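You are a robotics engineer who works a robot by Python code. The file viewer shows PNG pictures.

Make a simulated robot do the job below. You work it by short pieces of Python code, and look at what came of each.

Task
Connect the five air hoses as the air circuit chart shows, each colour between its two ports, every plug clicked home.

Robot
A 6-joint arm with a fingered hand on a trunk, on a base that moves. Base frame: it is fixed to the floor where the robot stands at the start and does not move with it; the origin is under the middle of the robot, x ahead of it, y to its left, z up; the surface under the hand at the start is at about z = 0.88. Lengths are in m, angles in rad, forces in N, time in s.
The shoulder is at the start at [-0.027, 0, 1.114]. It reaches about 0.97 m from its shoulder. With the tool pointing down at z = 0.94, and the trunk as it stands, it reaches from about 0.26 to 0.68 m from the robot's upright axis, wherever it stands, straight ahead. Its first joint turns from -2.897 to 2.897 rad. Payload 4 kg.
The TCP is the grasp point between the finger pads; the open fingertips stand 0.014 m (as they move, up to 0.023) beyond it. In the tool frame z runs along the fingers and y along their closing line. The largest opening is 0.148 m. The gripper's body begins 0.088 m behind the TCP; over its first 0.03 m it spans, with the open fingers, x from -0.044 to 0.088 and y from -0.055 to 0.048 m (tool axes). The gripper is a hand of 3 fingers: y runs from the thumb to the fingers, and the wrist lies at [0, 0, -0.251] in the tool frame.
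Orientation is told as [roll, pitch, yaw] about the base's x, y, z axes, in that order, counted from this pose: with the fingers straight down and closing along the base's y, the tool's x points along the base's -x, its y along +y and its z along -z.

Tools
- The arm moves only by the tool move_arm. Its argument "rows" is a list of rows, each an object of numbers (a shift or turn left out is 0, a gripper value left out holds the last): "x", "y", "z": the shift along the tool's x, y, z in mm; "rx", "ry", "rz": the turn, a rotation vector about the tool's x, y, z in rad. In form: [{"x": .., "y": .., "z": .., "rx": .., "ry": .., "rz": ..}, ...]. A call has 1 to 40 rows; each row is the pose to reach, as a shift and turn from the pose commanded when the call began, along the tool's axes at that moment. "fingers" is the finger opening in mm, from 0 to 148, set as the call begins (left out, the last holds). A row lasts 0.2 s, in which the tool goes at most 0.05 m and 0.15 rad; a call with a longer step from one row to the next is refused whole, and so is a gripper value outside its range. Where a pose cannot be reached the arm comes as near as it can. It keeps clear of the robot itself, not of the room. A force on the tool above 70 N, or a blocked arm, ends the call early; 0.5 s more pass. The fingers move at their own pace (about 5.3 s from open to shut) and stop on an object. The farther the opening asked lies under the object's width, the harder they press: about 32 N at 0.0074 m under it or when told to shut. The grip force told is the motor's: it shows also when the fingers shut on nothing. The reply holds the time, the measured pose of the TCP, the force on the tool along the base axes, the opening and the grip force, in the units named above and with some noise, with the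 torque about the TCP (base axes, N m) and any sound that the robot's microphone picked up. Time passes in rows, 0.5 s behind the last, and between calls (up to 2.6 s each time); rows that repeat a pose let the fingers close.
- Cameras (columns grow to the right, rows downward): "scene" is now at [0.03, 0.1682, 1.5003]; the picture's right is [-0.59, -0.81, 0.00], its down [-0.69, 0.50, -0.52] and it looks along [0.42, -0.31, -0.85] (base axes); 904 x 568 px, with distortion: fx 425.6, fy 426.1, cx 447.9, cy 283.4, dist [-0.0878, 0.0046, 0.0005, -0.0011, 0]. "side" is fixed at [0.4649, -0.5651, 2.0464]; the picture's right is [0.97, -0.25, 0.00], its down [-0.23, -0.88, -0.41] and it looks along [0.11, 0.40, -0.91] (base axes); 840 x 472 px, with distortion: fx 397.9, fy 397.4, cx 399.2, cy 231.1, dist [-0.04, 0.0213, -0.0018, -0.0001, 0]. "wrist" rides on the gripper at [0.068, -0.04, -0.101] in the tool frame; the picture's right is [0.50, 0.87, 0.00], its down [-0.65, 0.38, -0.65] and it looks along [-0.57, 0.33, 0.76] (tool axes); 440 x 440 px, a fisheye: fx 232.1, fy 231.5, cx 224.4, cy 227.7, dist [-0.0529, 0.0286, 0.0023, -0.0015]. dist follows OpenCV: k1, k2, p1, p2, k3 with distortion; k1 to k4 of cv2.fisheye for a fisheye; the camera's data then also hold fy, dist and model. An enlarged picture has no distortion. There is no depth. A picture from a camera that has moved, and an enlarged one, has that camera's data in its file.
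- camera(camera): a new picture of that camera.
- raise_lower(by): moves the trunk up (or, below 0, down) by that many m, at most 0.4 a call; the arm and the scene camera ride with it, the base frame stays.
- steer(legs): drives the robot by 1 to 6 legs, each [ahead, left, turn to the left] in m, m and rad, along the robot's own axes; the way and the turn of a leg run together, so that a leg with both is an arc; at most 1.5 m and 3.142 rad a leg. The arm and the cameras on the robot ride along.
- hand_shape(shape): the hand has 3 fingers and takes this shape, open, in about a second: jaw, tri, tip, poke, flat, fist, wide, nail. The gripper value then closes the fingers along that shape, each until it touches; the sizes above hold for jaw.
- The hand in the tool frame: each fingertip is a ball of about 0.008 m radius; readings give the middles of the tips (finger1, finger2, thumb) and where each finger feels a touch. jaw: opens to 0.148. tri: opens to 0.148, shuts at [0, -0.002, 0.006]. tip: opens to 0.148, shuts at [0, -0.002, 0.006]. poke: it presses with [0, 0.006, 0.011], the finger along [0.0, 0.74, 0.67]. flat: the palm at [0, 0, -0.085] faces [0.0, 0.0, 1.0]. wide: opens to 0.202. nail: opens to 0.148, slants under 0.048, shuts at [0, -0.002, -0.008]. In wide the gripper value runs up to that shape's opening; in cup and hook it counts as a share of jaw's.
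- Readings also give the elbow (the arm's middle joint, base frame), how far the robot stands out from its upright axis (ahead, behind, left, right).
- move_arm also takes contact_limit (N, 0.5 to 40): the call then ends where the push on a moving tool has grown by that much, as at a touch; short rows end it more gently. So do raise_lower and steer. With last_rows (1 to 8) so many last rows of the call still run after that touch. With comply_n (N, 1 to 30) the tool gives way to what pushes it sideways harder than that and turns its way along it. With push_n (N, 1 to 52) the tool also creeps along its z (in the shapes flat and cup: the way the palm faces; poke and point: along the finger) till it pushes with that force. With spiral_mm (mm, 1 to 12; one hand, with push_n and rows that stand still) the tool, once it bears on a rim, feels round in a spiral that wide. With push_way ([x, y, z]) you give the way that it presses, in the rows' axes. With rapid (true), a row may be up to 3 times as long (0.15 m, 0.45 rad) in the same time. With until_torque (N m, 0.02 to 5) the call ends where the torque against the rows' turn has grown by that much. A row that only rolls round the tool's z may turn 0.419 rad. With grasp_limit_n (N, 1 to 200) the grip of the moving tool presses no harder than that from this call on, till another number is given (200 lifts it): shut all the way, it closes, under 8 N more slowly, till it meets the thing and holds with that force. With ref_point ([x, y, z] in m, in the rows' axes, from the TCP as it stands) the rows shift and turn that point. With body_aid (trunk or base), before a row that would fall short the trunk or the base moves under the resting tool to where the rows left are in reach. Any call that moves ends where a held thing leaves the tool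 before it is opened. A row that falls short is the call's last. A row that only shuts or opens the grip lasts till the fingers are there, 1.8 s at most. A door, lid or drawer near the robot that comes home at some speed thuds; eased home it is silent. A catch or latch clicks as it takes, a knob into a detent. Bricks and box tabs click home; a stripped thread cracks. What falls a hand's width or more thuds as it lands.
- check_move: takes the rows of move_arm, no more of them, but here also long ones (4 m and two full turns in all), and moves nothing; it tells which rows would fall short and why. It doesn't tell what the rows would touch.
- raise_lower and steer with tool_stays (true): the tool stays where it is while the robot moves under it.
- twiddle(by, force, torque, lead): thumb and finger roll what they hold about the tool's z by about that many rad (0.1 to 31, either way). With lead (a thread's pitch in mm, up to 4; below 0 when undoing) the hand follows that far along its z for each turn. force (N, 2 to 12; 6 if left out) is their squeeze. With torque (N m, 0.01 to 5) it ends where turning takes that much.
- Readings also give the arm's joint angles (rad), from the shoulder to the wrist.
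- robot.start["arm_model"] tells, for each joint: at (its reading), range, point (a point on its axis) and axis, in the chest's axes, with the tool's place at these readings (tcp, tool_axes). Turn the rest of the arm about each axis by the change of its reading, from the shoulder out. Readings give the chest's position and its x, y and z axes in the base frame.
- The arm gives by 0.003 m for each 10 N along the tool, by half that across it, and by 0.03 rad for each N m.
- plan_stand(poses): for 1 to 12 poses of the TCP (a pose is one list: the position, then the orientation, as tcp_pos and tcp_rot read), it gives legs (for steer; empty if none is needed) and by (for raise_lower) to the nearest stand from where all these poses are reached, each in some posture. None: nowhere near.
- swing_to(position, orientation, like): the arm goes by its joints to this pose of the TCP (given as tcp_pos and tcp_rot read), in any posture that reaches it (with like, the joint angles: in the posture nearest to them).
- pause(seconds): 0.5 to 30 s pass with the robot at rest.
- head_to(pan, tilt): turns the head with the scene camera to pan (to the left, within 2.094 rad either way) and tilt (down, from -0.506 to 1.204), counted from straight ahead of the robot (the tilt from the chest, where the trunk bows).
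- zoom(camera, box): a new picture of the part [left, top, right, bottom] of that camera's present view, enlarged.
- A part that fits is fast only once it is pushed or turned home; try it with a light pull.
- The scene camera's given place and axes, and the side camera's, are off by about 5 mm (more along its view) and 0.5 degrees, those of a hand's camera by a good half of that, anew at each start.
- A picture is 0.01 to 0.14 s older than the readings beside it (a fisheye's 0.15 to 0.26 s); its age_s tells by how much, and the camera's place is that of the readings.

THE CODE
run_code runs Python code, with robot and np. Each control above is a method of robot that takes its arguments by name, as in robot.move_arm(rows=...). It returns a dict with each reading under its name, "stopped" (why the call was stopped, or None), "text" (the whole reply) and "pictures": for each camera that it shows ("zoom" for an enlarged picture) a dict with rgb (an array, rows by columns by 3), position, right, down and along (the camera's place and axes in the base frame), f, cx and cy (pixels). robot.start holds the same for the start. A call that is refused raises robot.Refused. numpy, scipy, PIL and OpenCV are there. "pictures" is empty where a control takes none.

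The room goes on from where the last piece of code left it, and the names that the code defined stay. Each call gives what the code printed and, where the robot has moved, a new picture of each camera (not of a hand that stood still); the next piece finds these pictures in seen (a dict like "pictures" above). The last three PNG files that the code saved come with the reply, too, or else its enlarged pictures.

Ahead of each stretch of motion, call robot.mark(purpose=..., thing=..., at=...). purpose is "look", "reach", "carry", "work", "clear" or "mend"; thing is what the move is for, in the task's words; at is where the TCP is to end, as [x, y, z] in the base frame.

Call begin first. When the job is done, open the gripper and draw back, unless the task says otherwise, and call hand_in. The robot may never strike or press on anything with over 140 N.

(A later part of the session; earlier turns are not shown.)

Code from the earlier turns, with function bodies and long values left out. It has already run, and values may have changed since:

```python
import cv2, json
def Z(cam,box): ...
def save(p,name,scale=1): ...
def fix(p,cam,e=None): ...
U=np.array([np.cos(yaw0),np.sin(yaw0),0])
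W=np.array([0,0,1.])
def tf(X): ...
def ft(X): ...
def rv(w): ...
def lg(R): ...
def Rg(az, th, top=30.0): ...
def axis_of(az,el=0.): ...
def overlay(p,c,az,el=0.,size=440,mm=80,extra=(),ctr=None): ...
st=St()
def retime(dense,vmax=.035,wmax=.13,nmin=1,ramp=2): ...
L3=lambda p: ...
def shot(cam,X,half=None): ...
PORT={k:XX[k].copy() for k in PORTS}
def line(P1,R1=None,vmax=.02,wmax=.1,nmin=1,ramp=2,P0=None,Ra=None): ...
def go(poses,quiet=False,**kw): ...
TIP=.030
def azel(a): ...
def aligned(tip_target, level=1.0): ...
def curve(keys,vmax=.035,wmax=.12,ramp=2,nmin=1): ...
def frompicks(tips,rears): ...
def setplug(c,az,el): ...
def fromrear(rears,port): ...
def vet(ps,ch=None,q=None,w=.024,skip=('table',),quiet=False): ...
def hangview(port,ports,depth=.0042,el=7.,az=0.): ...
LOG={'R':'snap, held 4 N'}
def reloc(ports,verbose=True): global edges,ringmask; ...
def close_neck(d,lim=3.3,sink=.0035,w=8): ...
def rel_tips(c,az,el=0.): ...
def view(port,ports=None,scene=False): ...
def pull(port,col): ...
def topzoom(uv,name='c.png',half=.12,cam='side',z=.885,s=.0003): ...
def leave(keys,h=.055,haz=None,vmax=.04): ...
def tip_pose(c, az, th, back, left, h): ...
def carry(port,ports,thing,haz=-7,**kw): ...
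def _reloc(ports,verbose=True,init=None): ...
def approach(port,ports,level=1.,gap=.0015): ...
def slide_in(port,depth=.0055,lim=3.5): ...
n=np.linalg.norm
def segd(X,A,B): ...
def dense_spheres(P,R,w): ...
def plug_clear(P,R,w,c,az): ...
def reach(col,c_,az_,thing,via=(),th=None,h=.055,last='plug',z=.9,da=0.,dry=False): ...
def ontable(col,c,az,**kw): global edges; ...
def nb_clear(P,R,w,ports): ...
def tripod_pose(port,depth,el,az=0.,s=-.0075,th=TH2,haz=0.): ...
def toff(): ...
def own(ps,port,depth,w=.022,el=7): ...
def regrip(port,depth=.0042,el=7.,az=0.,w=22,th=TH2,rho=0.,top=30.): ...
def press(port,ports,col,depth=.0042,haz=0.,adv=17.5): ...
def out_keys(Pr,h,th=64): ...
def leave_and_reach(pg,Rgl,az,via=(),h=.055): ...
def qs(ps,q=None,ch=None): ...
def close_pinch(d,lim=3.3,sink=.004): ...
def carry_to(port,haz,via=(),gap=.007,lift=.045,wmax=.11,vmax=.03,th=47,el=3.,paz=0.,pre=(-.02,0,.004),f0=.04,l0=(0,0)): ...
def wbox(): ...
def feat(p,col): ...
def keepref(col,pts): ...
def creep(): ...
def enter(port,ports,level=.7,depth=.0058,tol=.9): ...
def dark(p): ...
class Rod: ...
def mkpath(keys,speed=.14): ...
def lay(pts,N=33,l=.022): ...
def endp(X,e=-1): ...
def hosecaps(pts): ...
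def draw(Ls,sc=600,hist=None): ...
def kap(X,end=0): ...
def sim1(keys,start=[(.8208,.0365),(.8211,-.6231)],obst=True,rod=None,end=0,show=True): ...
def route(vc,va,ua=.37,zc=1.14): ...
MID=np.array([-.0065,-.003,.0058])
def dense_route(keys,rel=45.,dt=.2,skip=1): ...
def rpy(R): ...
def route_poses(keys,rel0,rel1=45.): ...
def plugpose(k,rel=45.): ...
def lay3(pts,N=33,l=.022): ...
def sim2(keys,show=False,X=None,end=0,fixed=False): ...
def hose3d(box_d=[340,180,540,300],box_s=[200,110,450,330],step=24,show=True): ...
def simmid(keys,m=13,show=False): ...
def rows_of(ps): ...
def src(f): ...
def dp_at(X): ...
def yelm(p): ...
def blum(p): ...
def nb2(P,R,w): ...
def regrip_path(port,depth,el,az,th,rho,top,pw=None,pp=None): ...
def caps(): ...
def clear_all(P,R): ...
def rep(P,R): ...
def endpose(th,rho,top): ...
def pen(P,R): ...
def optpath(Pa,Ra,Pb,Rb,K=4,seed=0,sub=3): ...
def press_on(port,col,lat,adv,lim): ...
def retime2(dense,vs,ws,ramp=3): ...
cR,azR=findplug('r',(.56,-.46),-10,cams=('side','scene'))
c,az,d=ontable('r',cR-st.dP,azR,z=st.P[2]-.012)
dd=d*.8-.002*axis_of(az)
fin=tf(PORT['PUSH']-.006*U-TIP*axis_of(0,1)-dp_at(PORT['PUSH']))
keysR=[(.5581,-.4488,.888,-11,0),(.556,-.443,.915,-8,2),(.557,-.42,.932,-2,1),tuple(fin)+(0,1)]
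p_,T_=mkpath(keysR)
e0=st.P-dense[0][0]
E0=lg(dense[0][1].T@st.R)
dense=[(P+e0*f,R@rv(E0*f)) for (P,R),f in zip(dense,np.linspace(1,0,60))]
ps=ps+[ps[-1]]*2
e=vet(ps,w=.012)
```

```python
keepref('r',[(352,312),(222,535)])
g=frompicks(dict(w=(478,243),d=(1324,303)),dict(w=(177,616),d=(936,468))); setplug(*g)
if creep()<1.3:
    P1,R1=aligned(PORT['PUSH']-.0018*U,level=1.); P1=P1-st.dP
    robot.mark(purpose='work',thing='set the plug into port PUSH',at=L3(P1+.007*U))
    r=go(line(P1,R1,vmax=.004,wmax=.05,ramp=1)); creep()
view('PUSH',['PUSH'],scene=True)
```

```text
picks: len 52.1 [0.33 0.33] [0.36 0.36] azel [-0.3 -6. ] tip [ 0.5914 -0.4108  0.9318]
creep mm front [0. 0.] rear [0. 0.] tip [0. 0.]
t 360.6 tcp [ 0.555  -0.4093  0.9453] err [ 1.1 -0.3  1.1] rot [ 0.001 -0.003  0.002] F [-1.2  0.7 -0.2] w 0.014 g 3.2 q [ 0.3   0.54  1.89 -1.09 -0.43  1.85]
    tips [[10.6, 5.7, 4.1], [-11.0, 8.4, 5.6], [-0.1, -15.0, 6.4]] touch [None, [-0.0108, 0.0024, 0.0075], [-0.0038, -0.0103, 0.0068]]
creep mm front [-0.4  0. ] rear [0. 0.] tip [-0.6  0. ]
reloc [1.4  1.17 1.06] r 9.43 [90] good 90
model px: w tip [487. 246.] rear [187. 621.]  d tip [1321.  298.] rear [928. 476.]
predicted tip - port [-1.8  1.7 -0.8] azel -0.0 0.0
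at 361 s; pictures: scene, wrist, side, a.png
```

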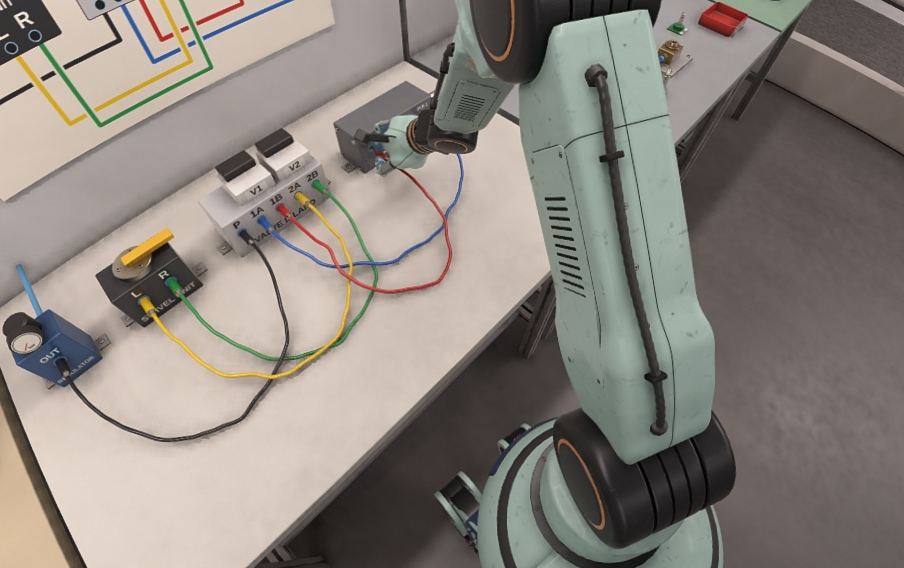

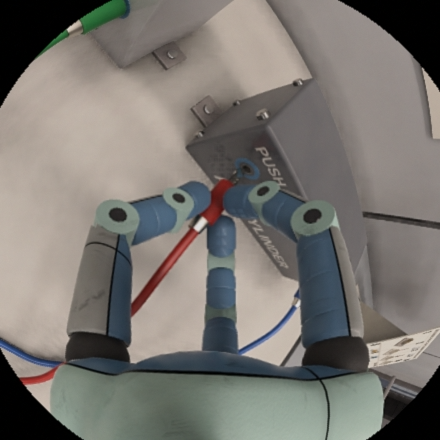

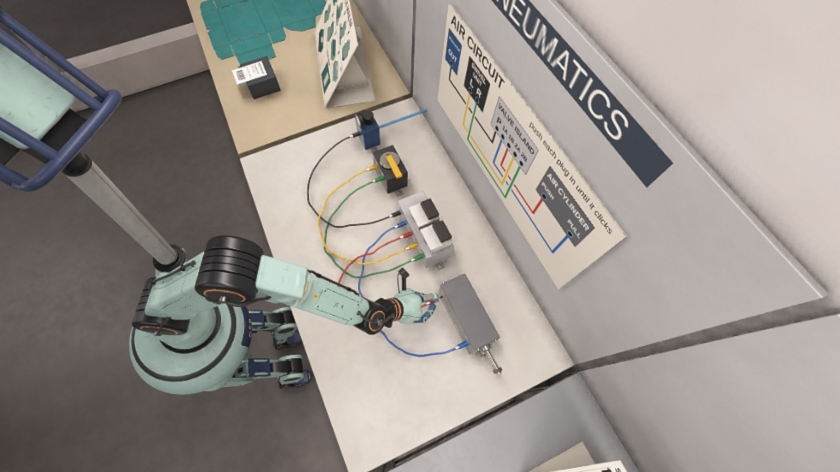

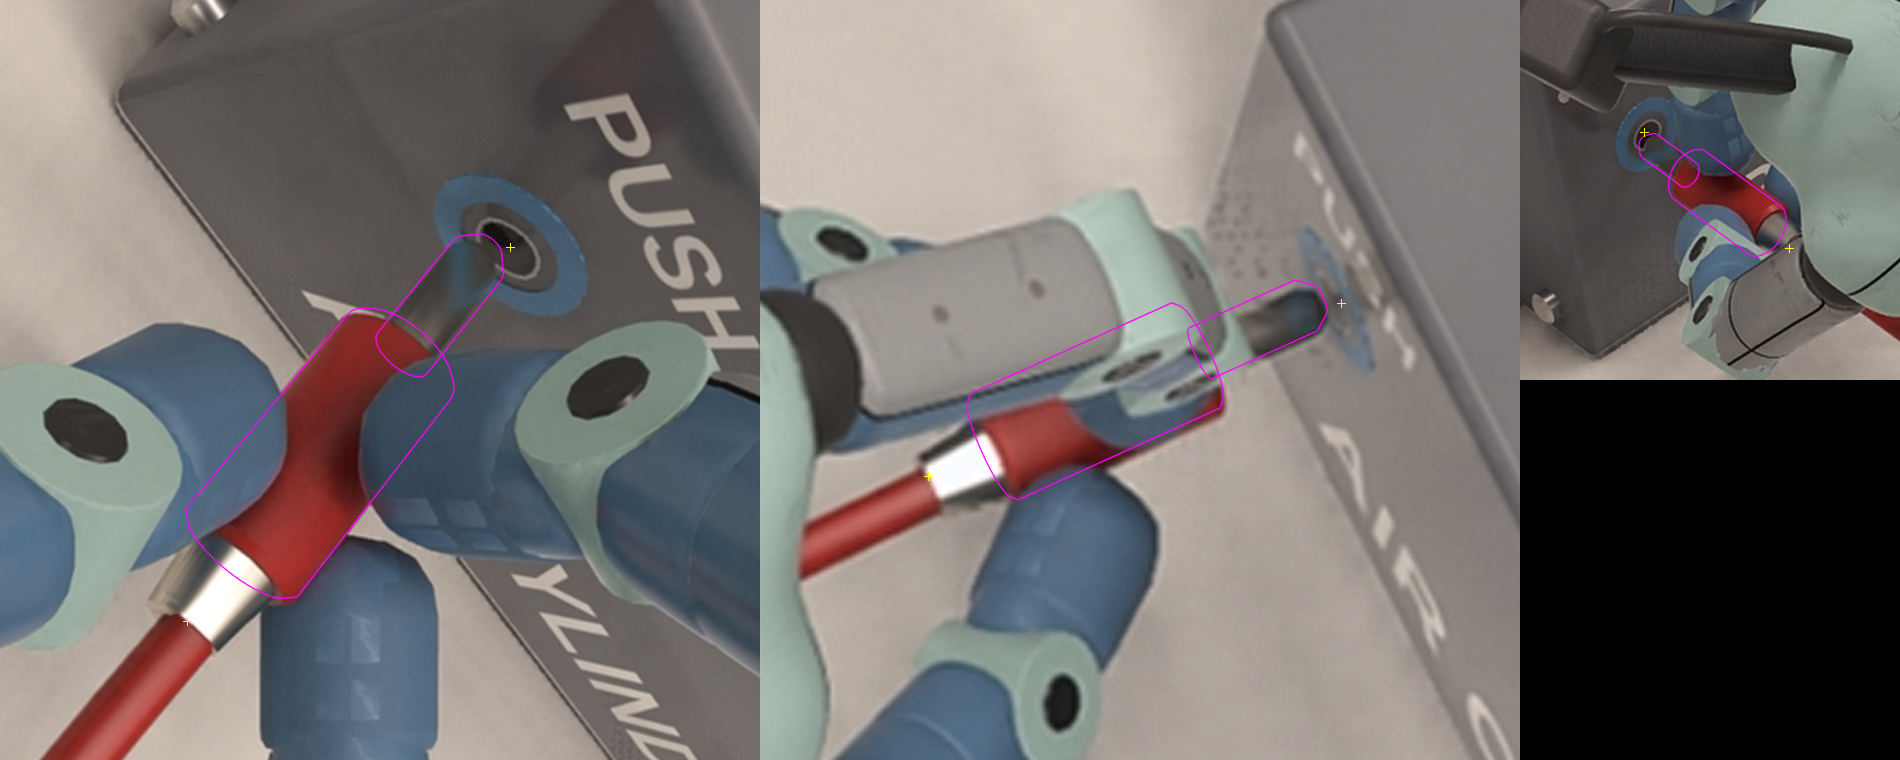

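```python
keepref('r',[(352,318),(228,542)])
g=frompicks(dict(w=(483,249),d=(1325,303),s=(1643,142)),dict(w=(183,625),d=(936,484))); setplug(*g)
OFF=ft([-.001,-.001,.0002])
if creep()<1.2:
    e=PORT['PUSH']-.0012*U-(st.P+st.dP+st.R@(st.ct+TIP*st.at)); print(tf(e)*1e3)
    r=go([(st.P+e,st.R)]*2); reloc(['PUSH'])
    e=PORT['PUSH']-(st.P+st.dP+st.R@(st.ct+TIP*st.at)); print(tf(e)*1e3)
    if n(tf(e)[1:])<.001 and creep()<1.2: r=slide_in('PUSH',depth=.0062,lim=3.2)
view('PUSH',['PUSH'],scene=True)
```

```text
picks: len 52.1 [0.33 0.16 0.45] [0.42 0.42] azel [0.6 0.9] tip [ 0.5948 -0.4083  0.9334]
creep mm front [0. 0.] rear [0. 0.] tip [0. 0.]
[ 0.0894 -1.279   1.7993]
t 361.3 tcp [ 0.553  -0.4109  0.9482] err [-1.  -0.6  2.2] rot [ 0.001 -0.003  0.002] F [-0.1 -0.3  0. ] w 0.014 g 3.5 q [ 0.3   0.53  1.89 -1.1  -0.43  1.86]
    tips [[10.6, 5.7, 4.1], [-11.0, 8.4, 5.6], [-0.1, -15.0, 6.4]] touch [None, [-0.0102, 0.0019, 0.0074], [-0.0041, -0.0099, 0.0068]]
reloc [1.39 0.78 1.04] r 9.47 [100] good 100
[1.2108 0.398  0.0152]
creep mm front [0. 0.] rear [0. 0.] tip [0. 0.]
t 362.7 tcp [ 0.5598 -0.4105  0.9474] err [-1.7 -0.7  1.4] rot [ 0.001 -0.003  0.002] F [-1.5  0.2 -0.1] w 0.014 g 3.0 q [ 0.3   0.54  1.87 -1.12 -0.42  1.88]
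    tips [[10.6, 5.7, 4.1], [-11.0, 8.4, 5.6], [-0.1, -15.0, 6.4]] touch [None, [-0.0102, 0.0022, 0.0064], [-0.0034, -0.0103, 0.0069]]
reloc [0.5  0.23 0.81] r 9.38 [90] good 89
model px: w tip [489. 244.] rear [186. 622.]  d tip [1320.  295.] rear [929. 479.]
predicted tip - port [ 5.3 -0.5 -0.2] azel 0.6 0.9
at 363 s; pictures: scene, wrist, side, a.png
```

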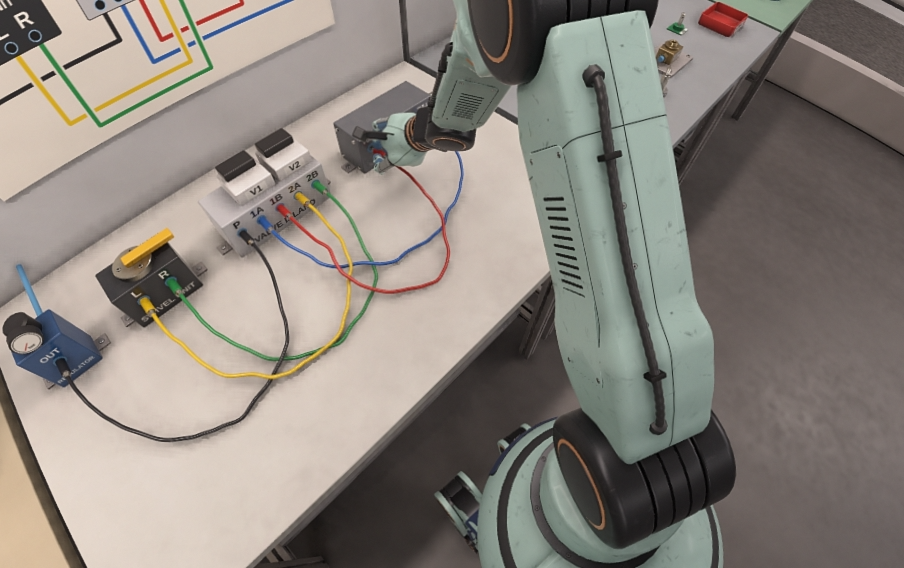

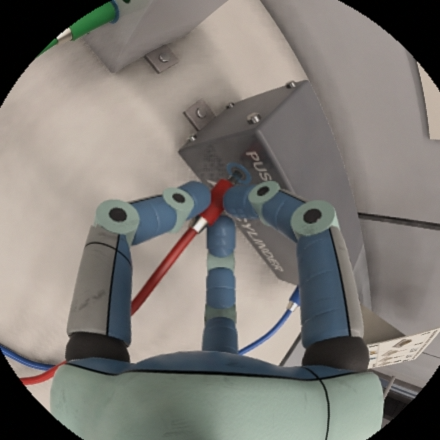

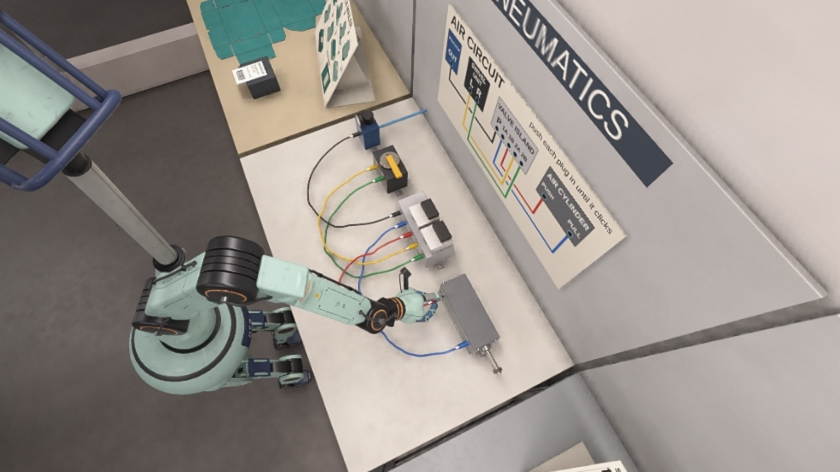

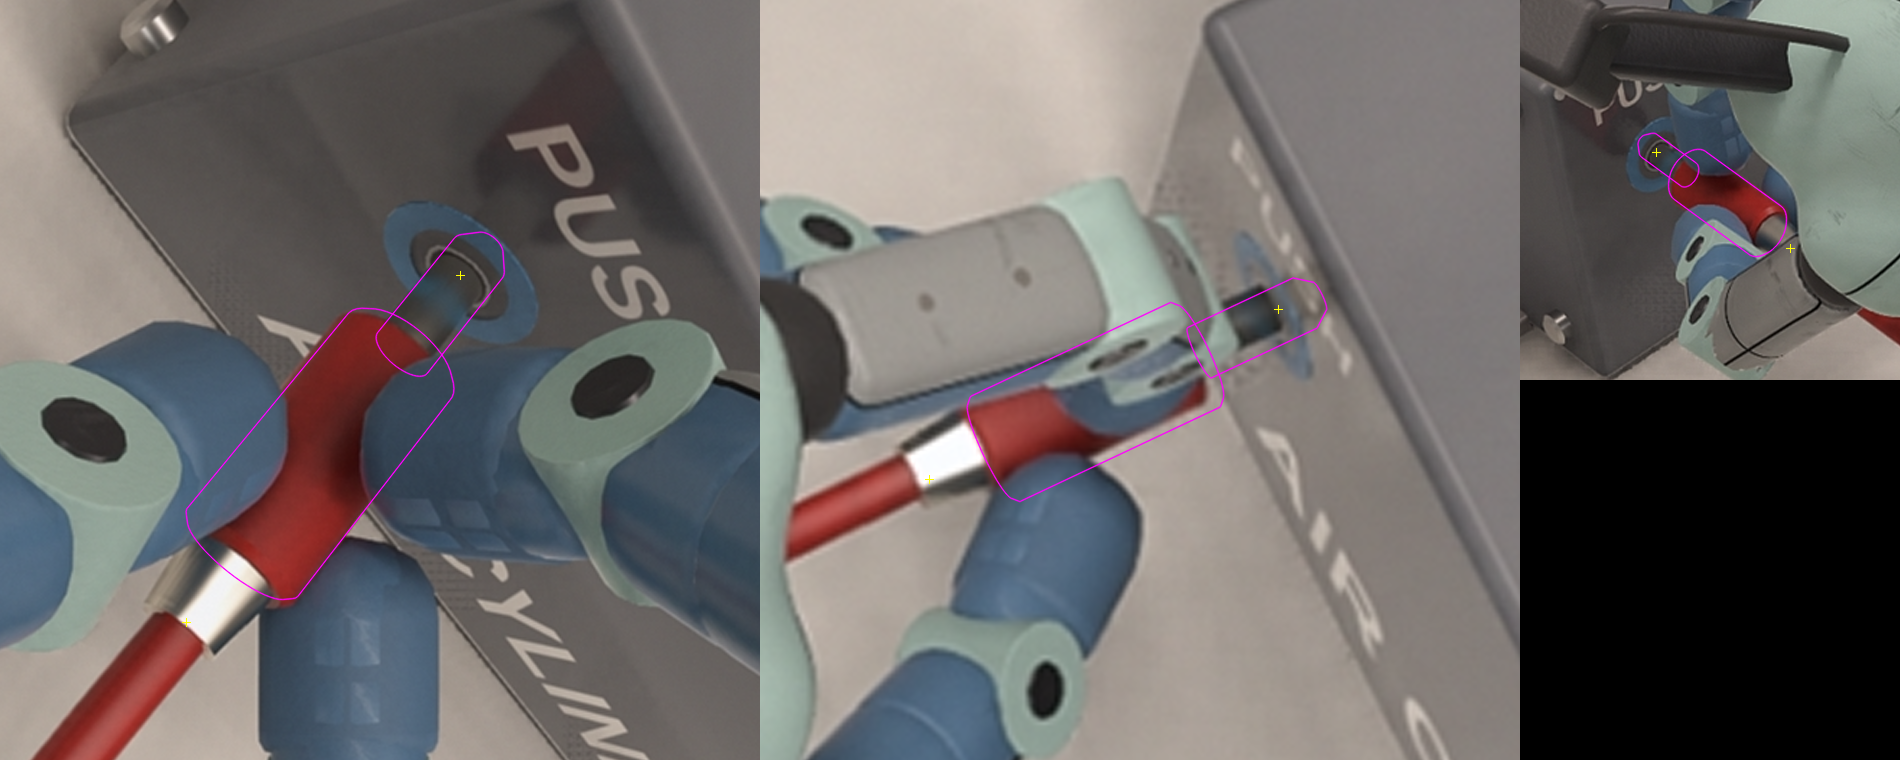

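```python
g=fromrear(dict(w=(178,629),d=(915,479)),'PUSH')
view('PUSH',['PUSH'],scene=True)
```

```text
rear-port [-48.1  -0.5  -0.3] [0.19 0.19] azel [0.6 0.4] depth 3.9
reloc [0.51 0.21 0.81] r 9.37 [86] good 86
model px: w tip [488. 244.] rear [187. 623.]  d tip [1320.  296.] rear [929. 479.]
predicted tip - port [3.9 0.  0. ] azel 0.6 0.4
at 363 s; pictures: a.png
```

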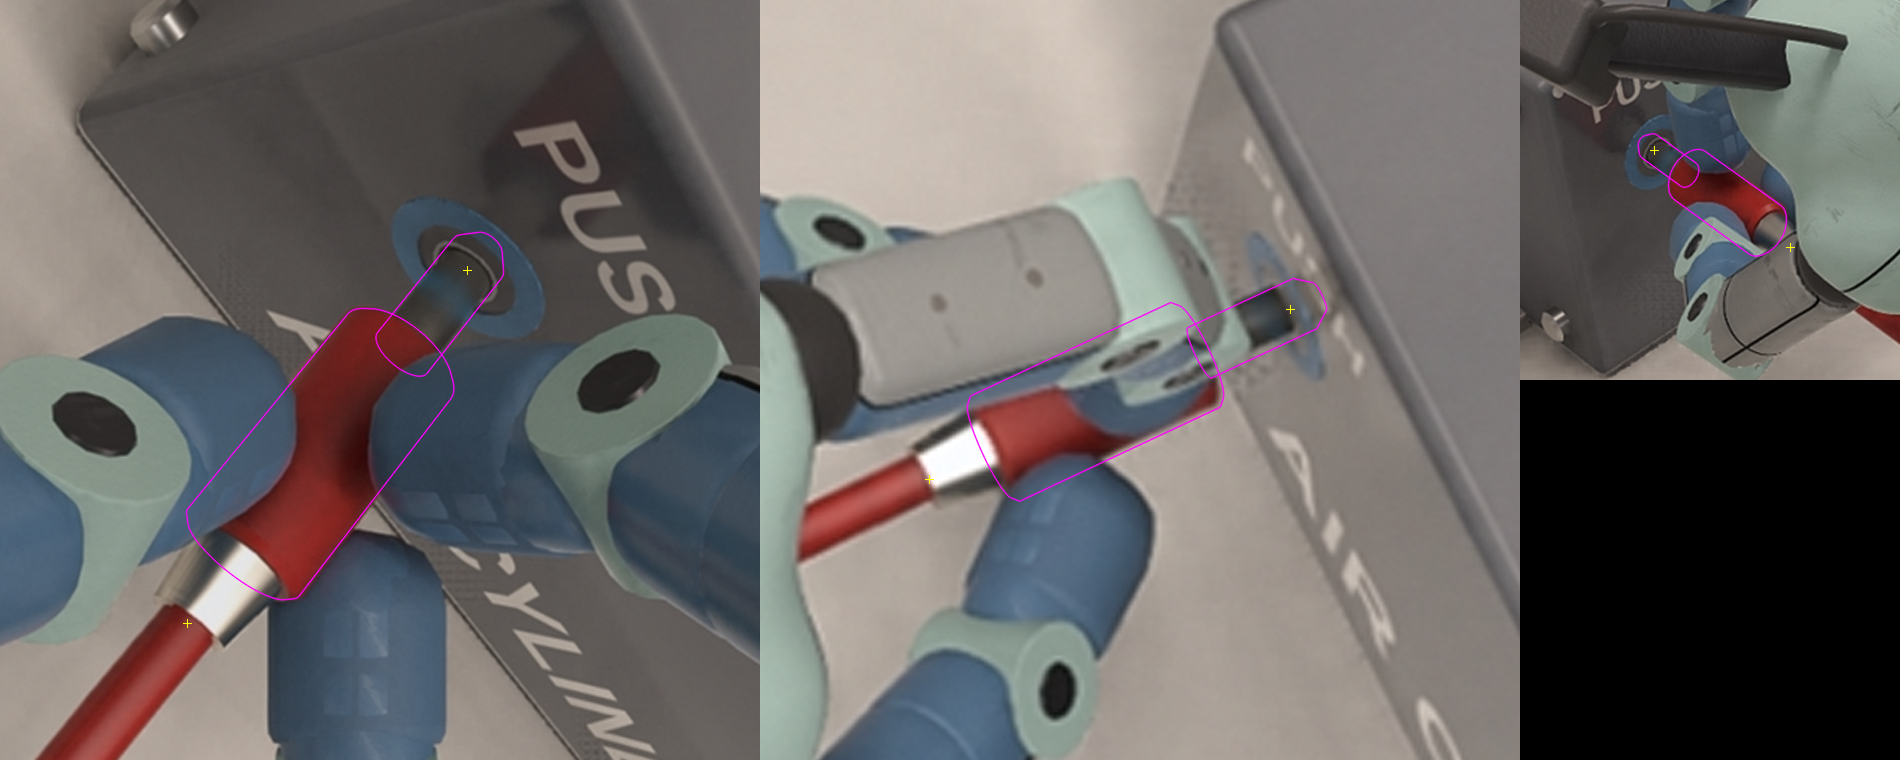

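```python
r=go([(st.P+.0009*U,st.R)],contact_limit=3)
view('PUSH',['PUSH'])
```

```text
t 363.3 tcp [ 0.5602 -0.4112  0.9475] err [-2.2 -1.4  1.5] rot [ 0.001 -0.003  0.002] F [-1.9  0.2 -0.4] w 0.014 g 3.4 q [ 0.29  0.55  1.87 -1.12 -0.42  1.88]
    tips [[10.6, 5.7, 4.1], [-13.2, 7.5, 5.8], [-0.1, -15.0, 6.4]] touch [None, [-0.0106, 0.0003, 0.0068], [-0.0044, -0.0101, 0.0071]]
reloc [0.48 0.66 1.04] r 9.45 [80] good 80
model px: w tip [488. 244.] rear [187. 623.]  d tip [1320.  296.] rear [929. 479.]
predicted tip - port [4.8 0.5 0.2] azel 0.6 0.4
at 363 s; pictures: scene, wrist, side, a.png
```

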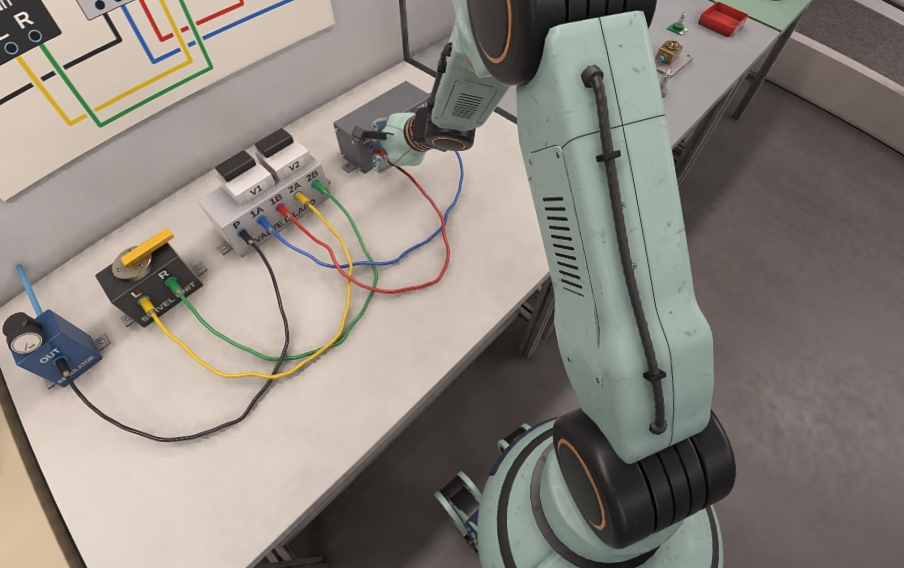

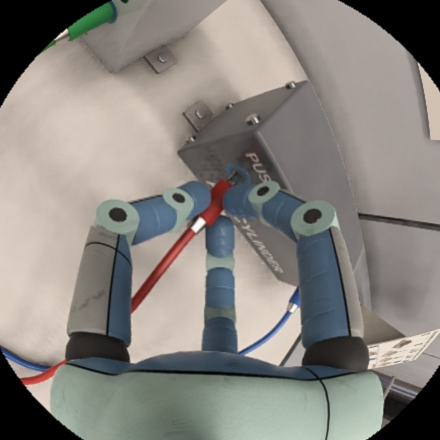

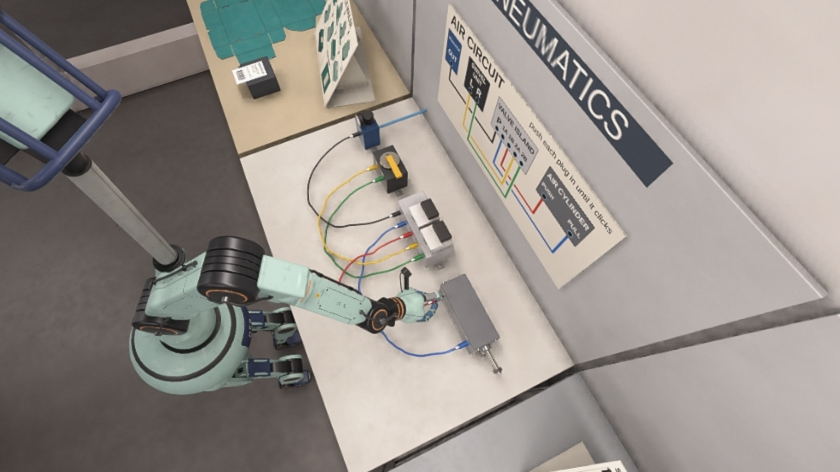

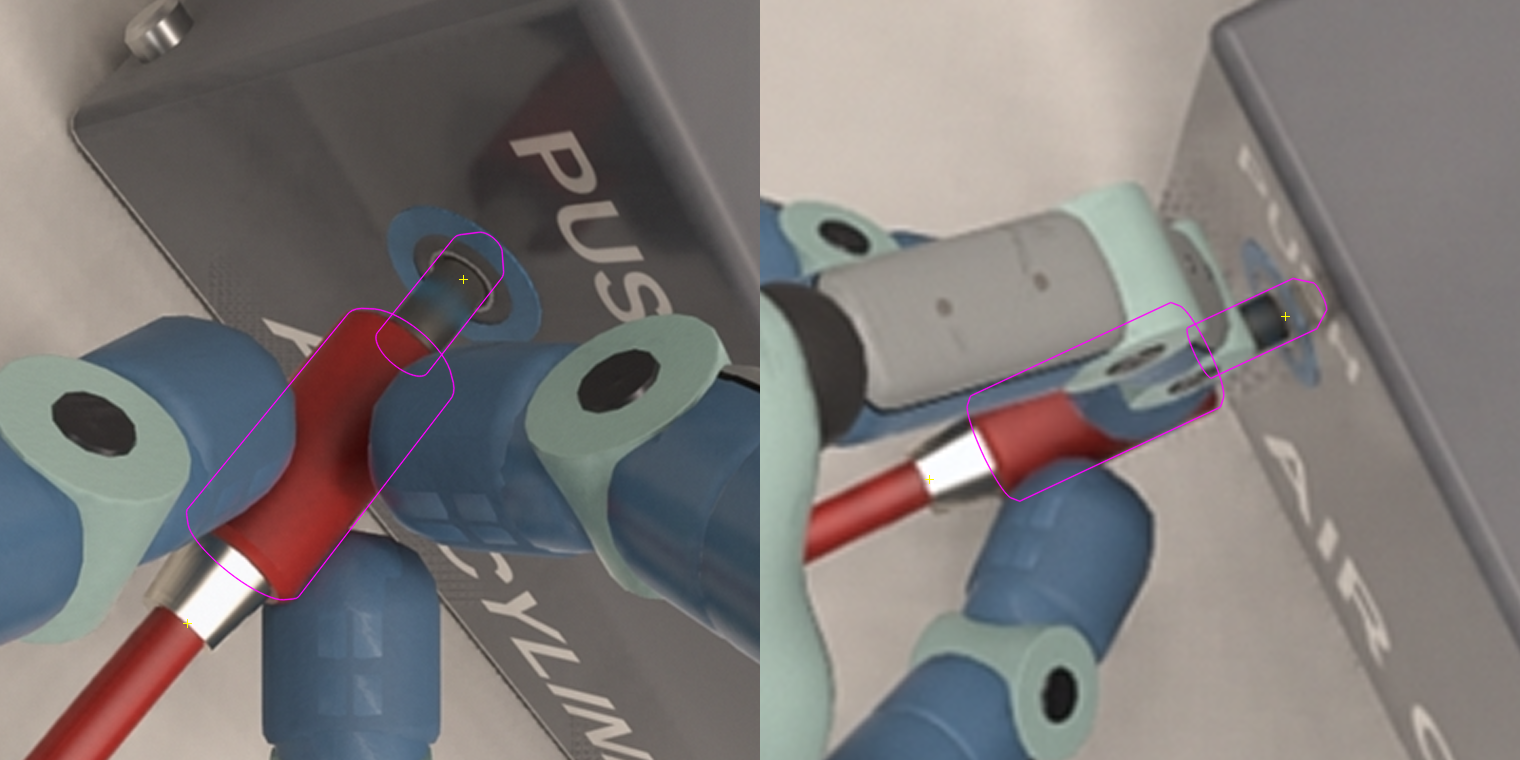

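```python
st.dP=ft([.0012,.0007,.001])
ps=regrip_path('PUSH',.0044,6,3,72,0.,30.); e=vet(ps,w=.022); print(own(ps,'PUSH',.0044,el=6))
if e[0]<1e-3 and e[1]<.45:
    regrip('PUSH',.0044,6,3,th=72); hangview('PUSH',['PUSH'],.0044,6,3)
```

```text
rows 7 ik err 0.0000 max dq 0.21 qmin [ 0.29  0.54  1.87 -1.11 -1.04  1.25] qmax [ 0.34  0.71  2.01 -0.59 -0.41  1.88] {'cyl': (7, 'f1tip', 0), 'table': (30, 'f2pip', 6)}
[0.2, 0.3, 0.2, 0.4, 1.0, 1.5, 2.0]
t 365.7 tcp [ 0.5547 -0.411   0.9344] err [-1.2 -0.   1. ] rot [-0.002  0.    -0.003] F [-0.1  0.1  0.7] w 0.021 g 0.0 q [ 0.34  0.71  2.01 -0.59 -1.04  1.25]
    tips [[16.7, 8.6, 5.6], [-16.1, 8.5, 5.9], [0.0, -18.6, 6.1]] touch None
reloc [1.2  0.26 1.14] r 9.4 [68] good 68
model px: w tip [437. 254.] rear [268. 625.]  d tip [1317.  284.] rear [933. 493.]
predicted tip - port [4.4 0.2 0.5] azel 3.0 6.0
at 366 s; pictures: scene, wrist, side, a.png
```

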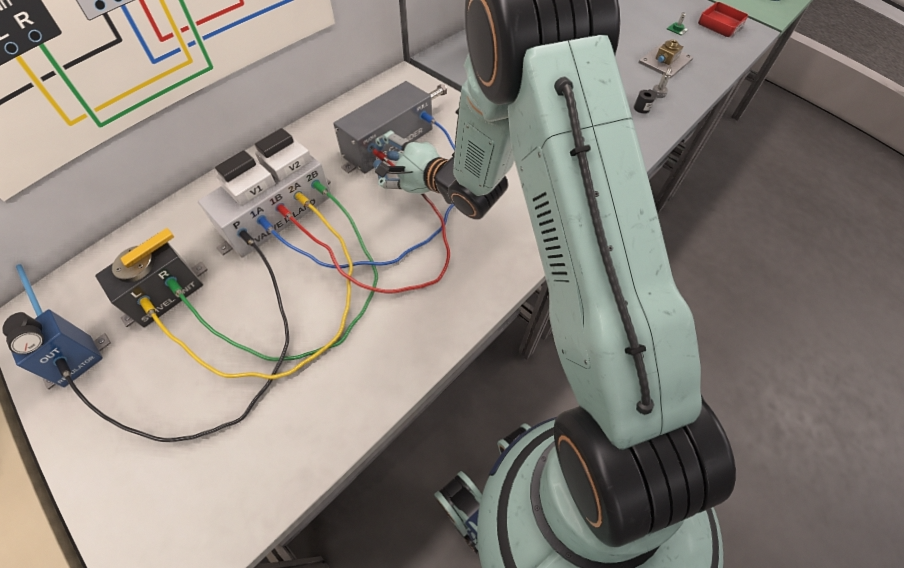

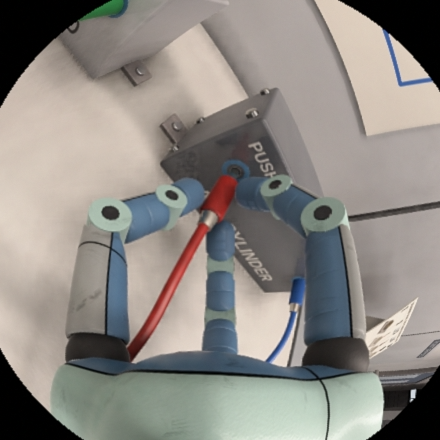

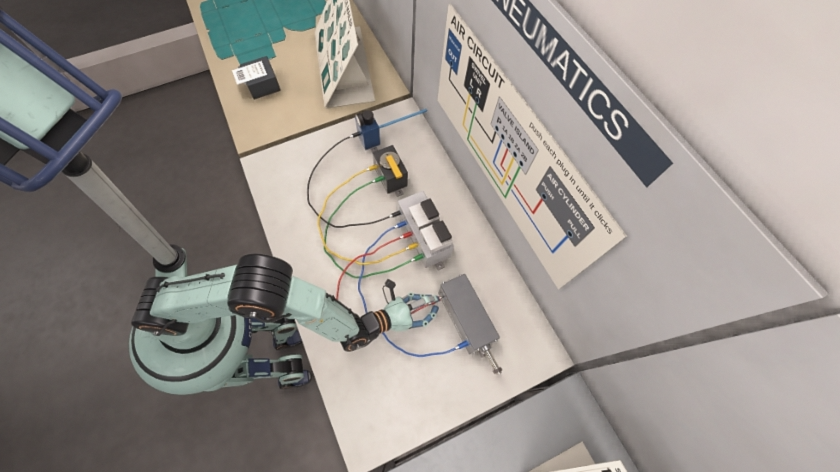

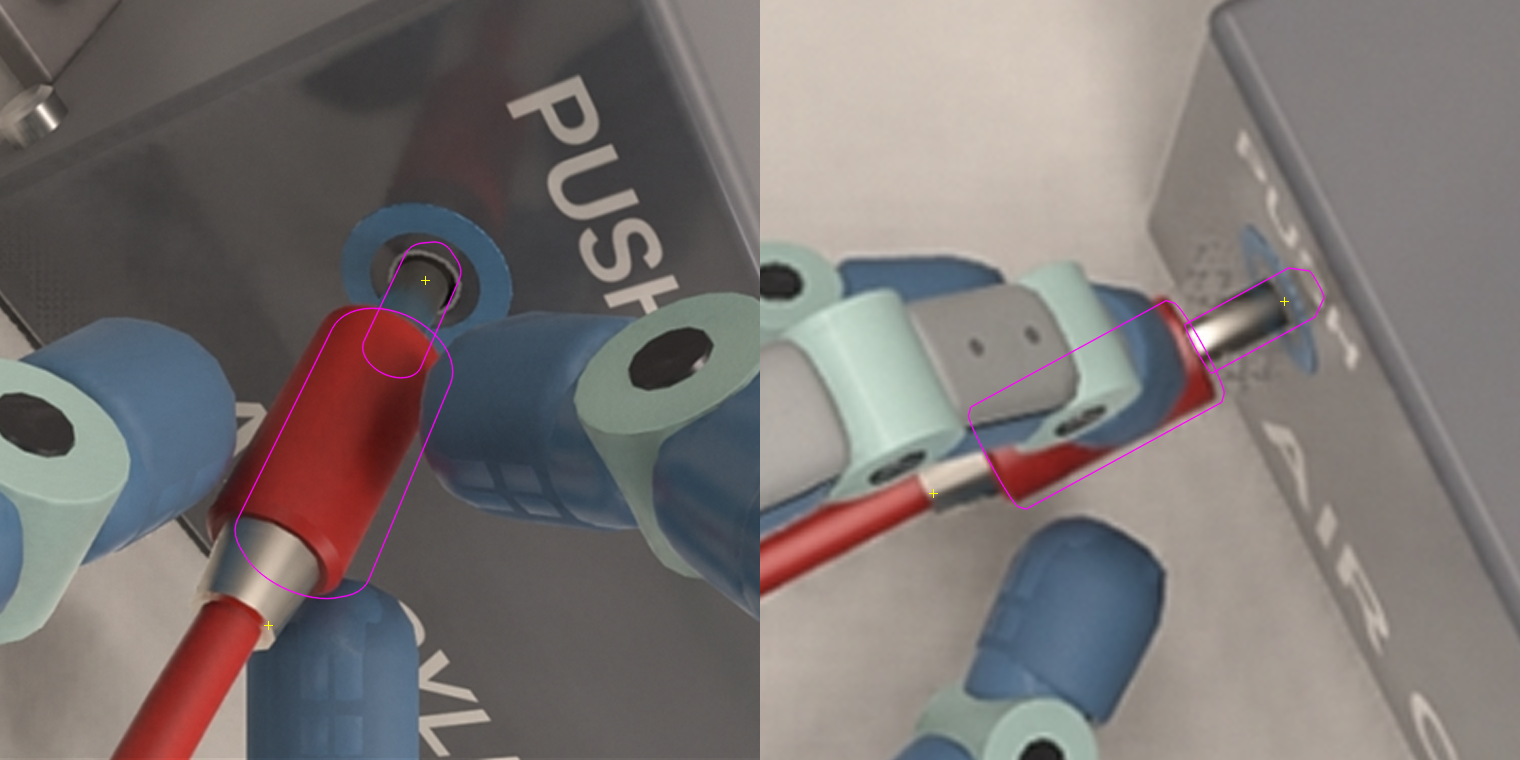

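```python
g=fromrear(dict(w=(233,623),d=(928,492)),'PUSH')
print(press('PUSH',['PUSH'],'red',.0044,adv=19)); print(LOG)
```

```text
rear-port [-47.2  -1.4  -8.4] [0. 0.] azel [ 1.8 10.1] depth 4.0
t 367.0 tcp [ 0.5573 -0.4092  0.9388] err [ 0.8 -1.5  1.1] rot [0.001 0.001 0.   ] F [ 0.8 -0.3 -0.2] w 0.0097 g 14.1 q [ 0.34  0.7   2.02 -0.58 -1.03  1.25]
    tips [[9.7, 4.1, 4.9], [-10.3, 6.8, 6.2], [0.0, -13.0, 6.8]] touch [[0.0046, 0.0025, 0.0076], [-0.0058, 0.0031, 0.0054], [-0.0004, -0.0083, 0.0049]]
t 368.9 tcp [ 0.5715 -0.4094  0.9395] err [-4.1 -1.8  1.8] rot [0.003 0.003 0.   ] F [-12.   -3.5  -0.1] w 0.0098 g 20.7 q [ 0.32  0.72  1.97 -0.58 -1.    1.27]
    tips [[9.3, 5.2, 3.9], [-10.9, 5.9, 6.2], [0.0, -13.0, 6.8]] touch [[0.0052, 0.0035, 0.0057], [-0.0064, 0.0031, 0.0057], [-0.0014, -0.0079, 0.0049]]
    !! heard: snap
t 369.7 tcp [ 0.5688 -0.4091  0.9382] err [ 1.9 -1.4  0.5] rot [-0.    -0.001 -0.001] F [ 5.4 -1.9 -0.4] w 0.0094 g 20.4 q [ 0.32  0.71  1.98 -0.58 -1.01  1.26]
    tips [[9.2, 5.2, 5.0], [-10.2, 6.0, 5.9], [0.0, -13.0, 6.8]] touch [[0.005, 0.0028, 0.0066], [-0.0069, 0.0031, 0.0062], [-0.0013, -0.0076, 0.0048]]
reloc [3.7 0.6 1.2] r 9.45 [0] good 0
model px: w tip [427. 264.] rear [286. 613.]  d tip [1320.  298.] rear [928. 476.]
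predicted tip - port [16. -0.  0.] azel -0.0 0.0
True
{'R': 'snap, held 4 N', '2B': 'snap, pull 6.1 N', 'OUT': 'snap, pull 3.5 N', 'P': 'snap, pull 6.1 N', '1A': 'snap, pull 2.9 N', 'PULL': 'snap, pull 4.9 N', 'L': 'snap, pull 3.2 N', '2A': 'snap, pull 4.8 N', '1B': 'snap, pull 4.9 N', 'PUSH': 'snap, pull 5.4 N'}
at 370 s; pictures: scene, wrist, side, a.png
```

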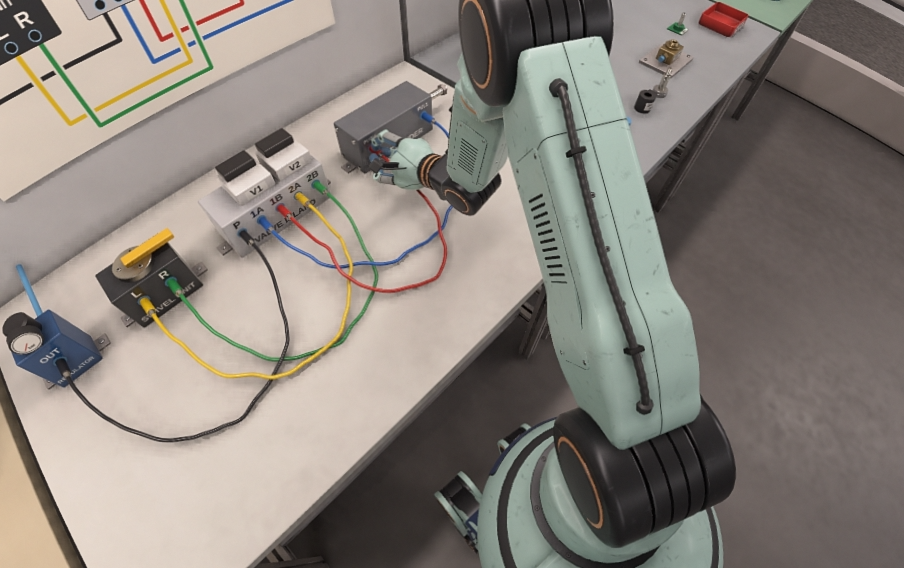

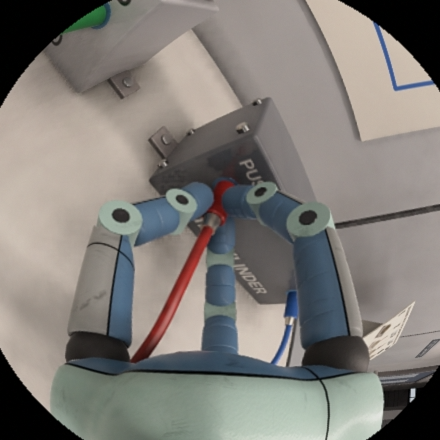

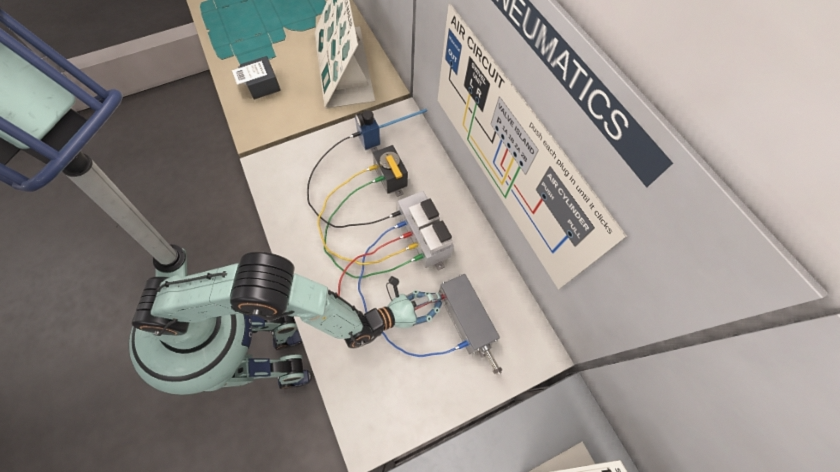

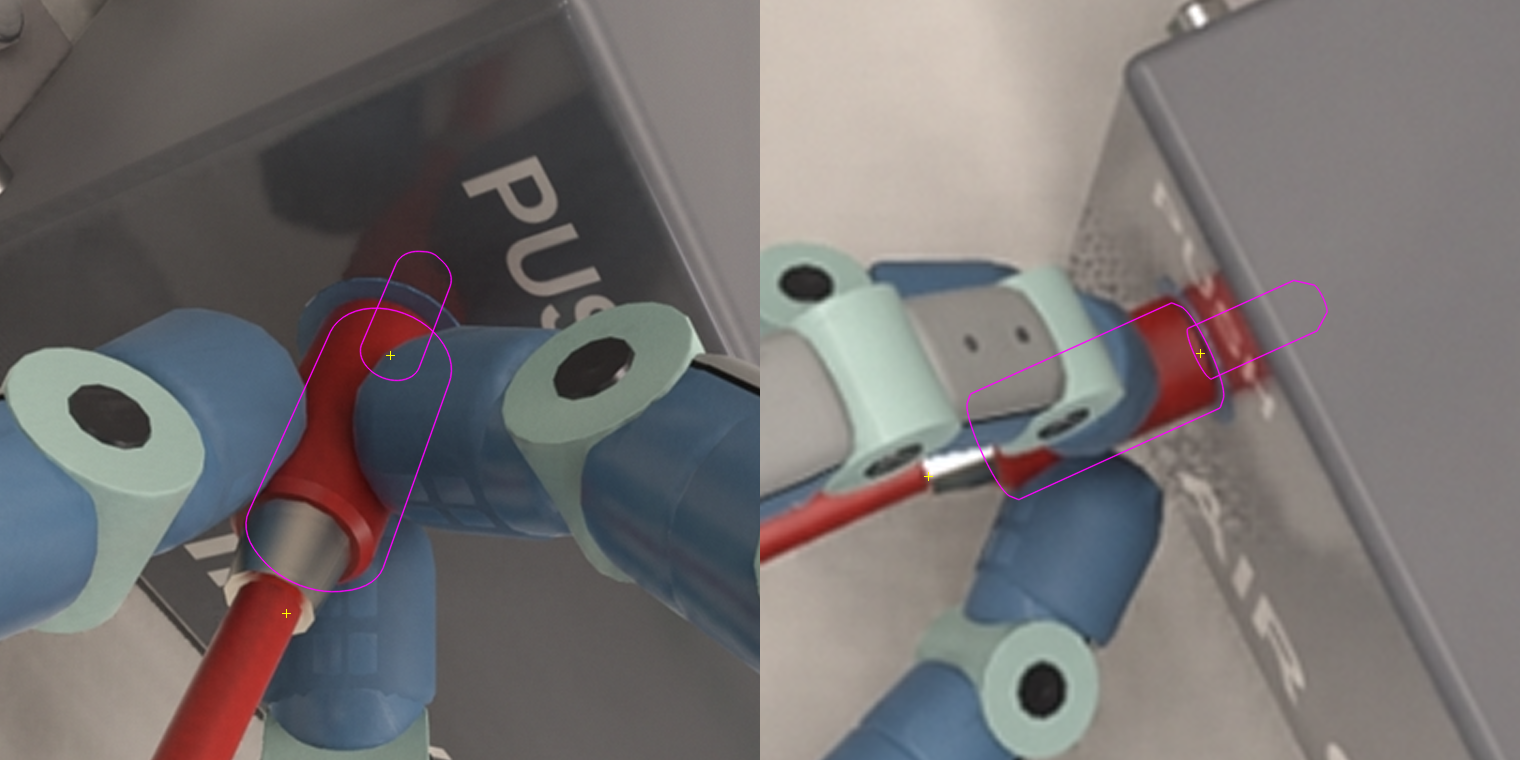

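```python
Pr=st.P+.002*U; P_=st.P.copy(); st.P=Pr
Pe=ft([.45,-.43,1.12]); ps=curve(out_keys(Pr,.06)+[(Pe,Rg(-8,55))],vmax=.03,ramp=3); st.P=P_; e=vet(ps,w=.03)
if e[0]<1e-3 and e[1]<.45:
    robot.mark(purpose='clear',thing='red hose plug in port PUSH',at=L3(Pe))
    r=go([(Pr,st.R)]*2,fingers=24,grasp_limit_n=5)
    r=go(ps,fingers=80)
```

```text
rows 11 ik err 0.0000 max dq 0.13 qmin [ 0.32  0.03  2.   -1.3  -0.99  1.27] qmax [ 0.45  0.69  2.19 -0.58 -0.44  2.08] {'cyl': (6, 'f1tip', 0)}
t 370.6 tcp [ 0.5691 -0.4077  0.9389] err [ 0.2 -0.   1.2] rot [0.001 0.    0.   ] F [-0.4  0.4  1.4] w 0.0238 g 0.0 q [ 0.32  0.71  1.98 -0.58 -1.01  1.26]
    tips [[15.6, 8.9, 4.6], [-18.2, 10.1, 5.6], [0.8, -19.8, 5.9]] touch None
t 373.3 tcp [ 0.4498 -0.4305  1.1222] err [-0.2 -0.5  2.2] rot [-0.001 -0.001  0.   ] F [-1.5 -0.8 -0.2] w 0.0795 g 0.1 q [ 0.45  0.03  2.18 -1.31 -0.44  2.09]
    tips [[41.3, 24.4, 6.6], [-42.4, 24.4, 6.2], [0.4, -48.2, 5.7]] touch None
at 373 s; pictures: scene, wrist, side
```

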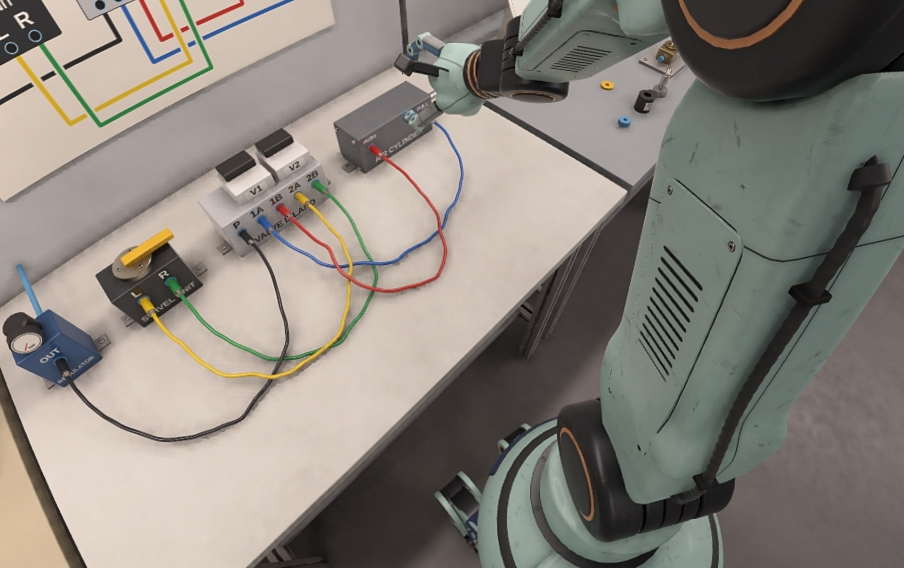

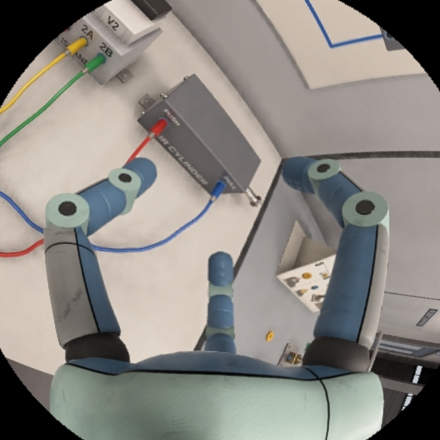

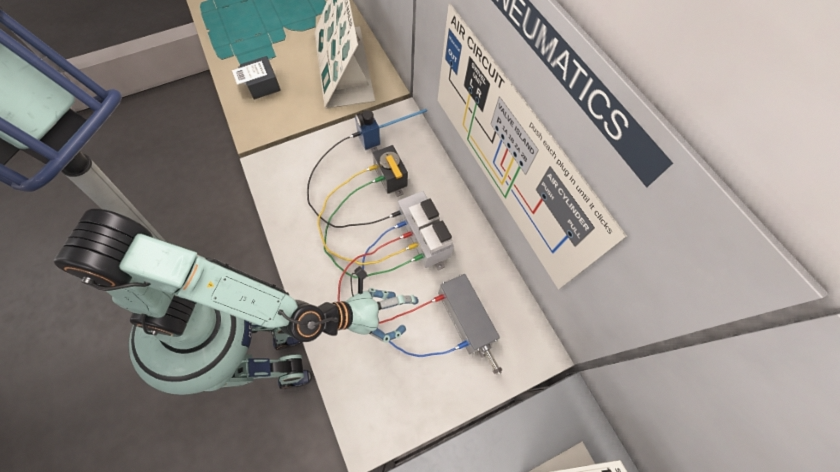

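```python
tiles=[]
for k in ['OUT','L','R','P','1A','1B','2A','2B','PUSH','PULL']:
    c_=PORT[k]+(.016-TIP)*U; p=fix(shot('side',c_),'side'); t=np.ascontiguousarray(overlay(p,c_,0,0,size=360,mm=80)); cv2.putText(t,k,(8,28),0,.9,(0,0,0),2); tiles.append(t)
save(np.vstack([np.hstack(tiles[:5]),np.hstack(tiles[5:])]),'a.png')
save(np.asarray(Z('side',[400,0,680,295])['rgb']),'b.png')
save(np.asarray(Z('scene',[0,60,520,460])['rgb']),'c.png')
```

```text
at 373 s; pictures: a.png, b.png, c.png
```

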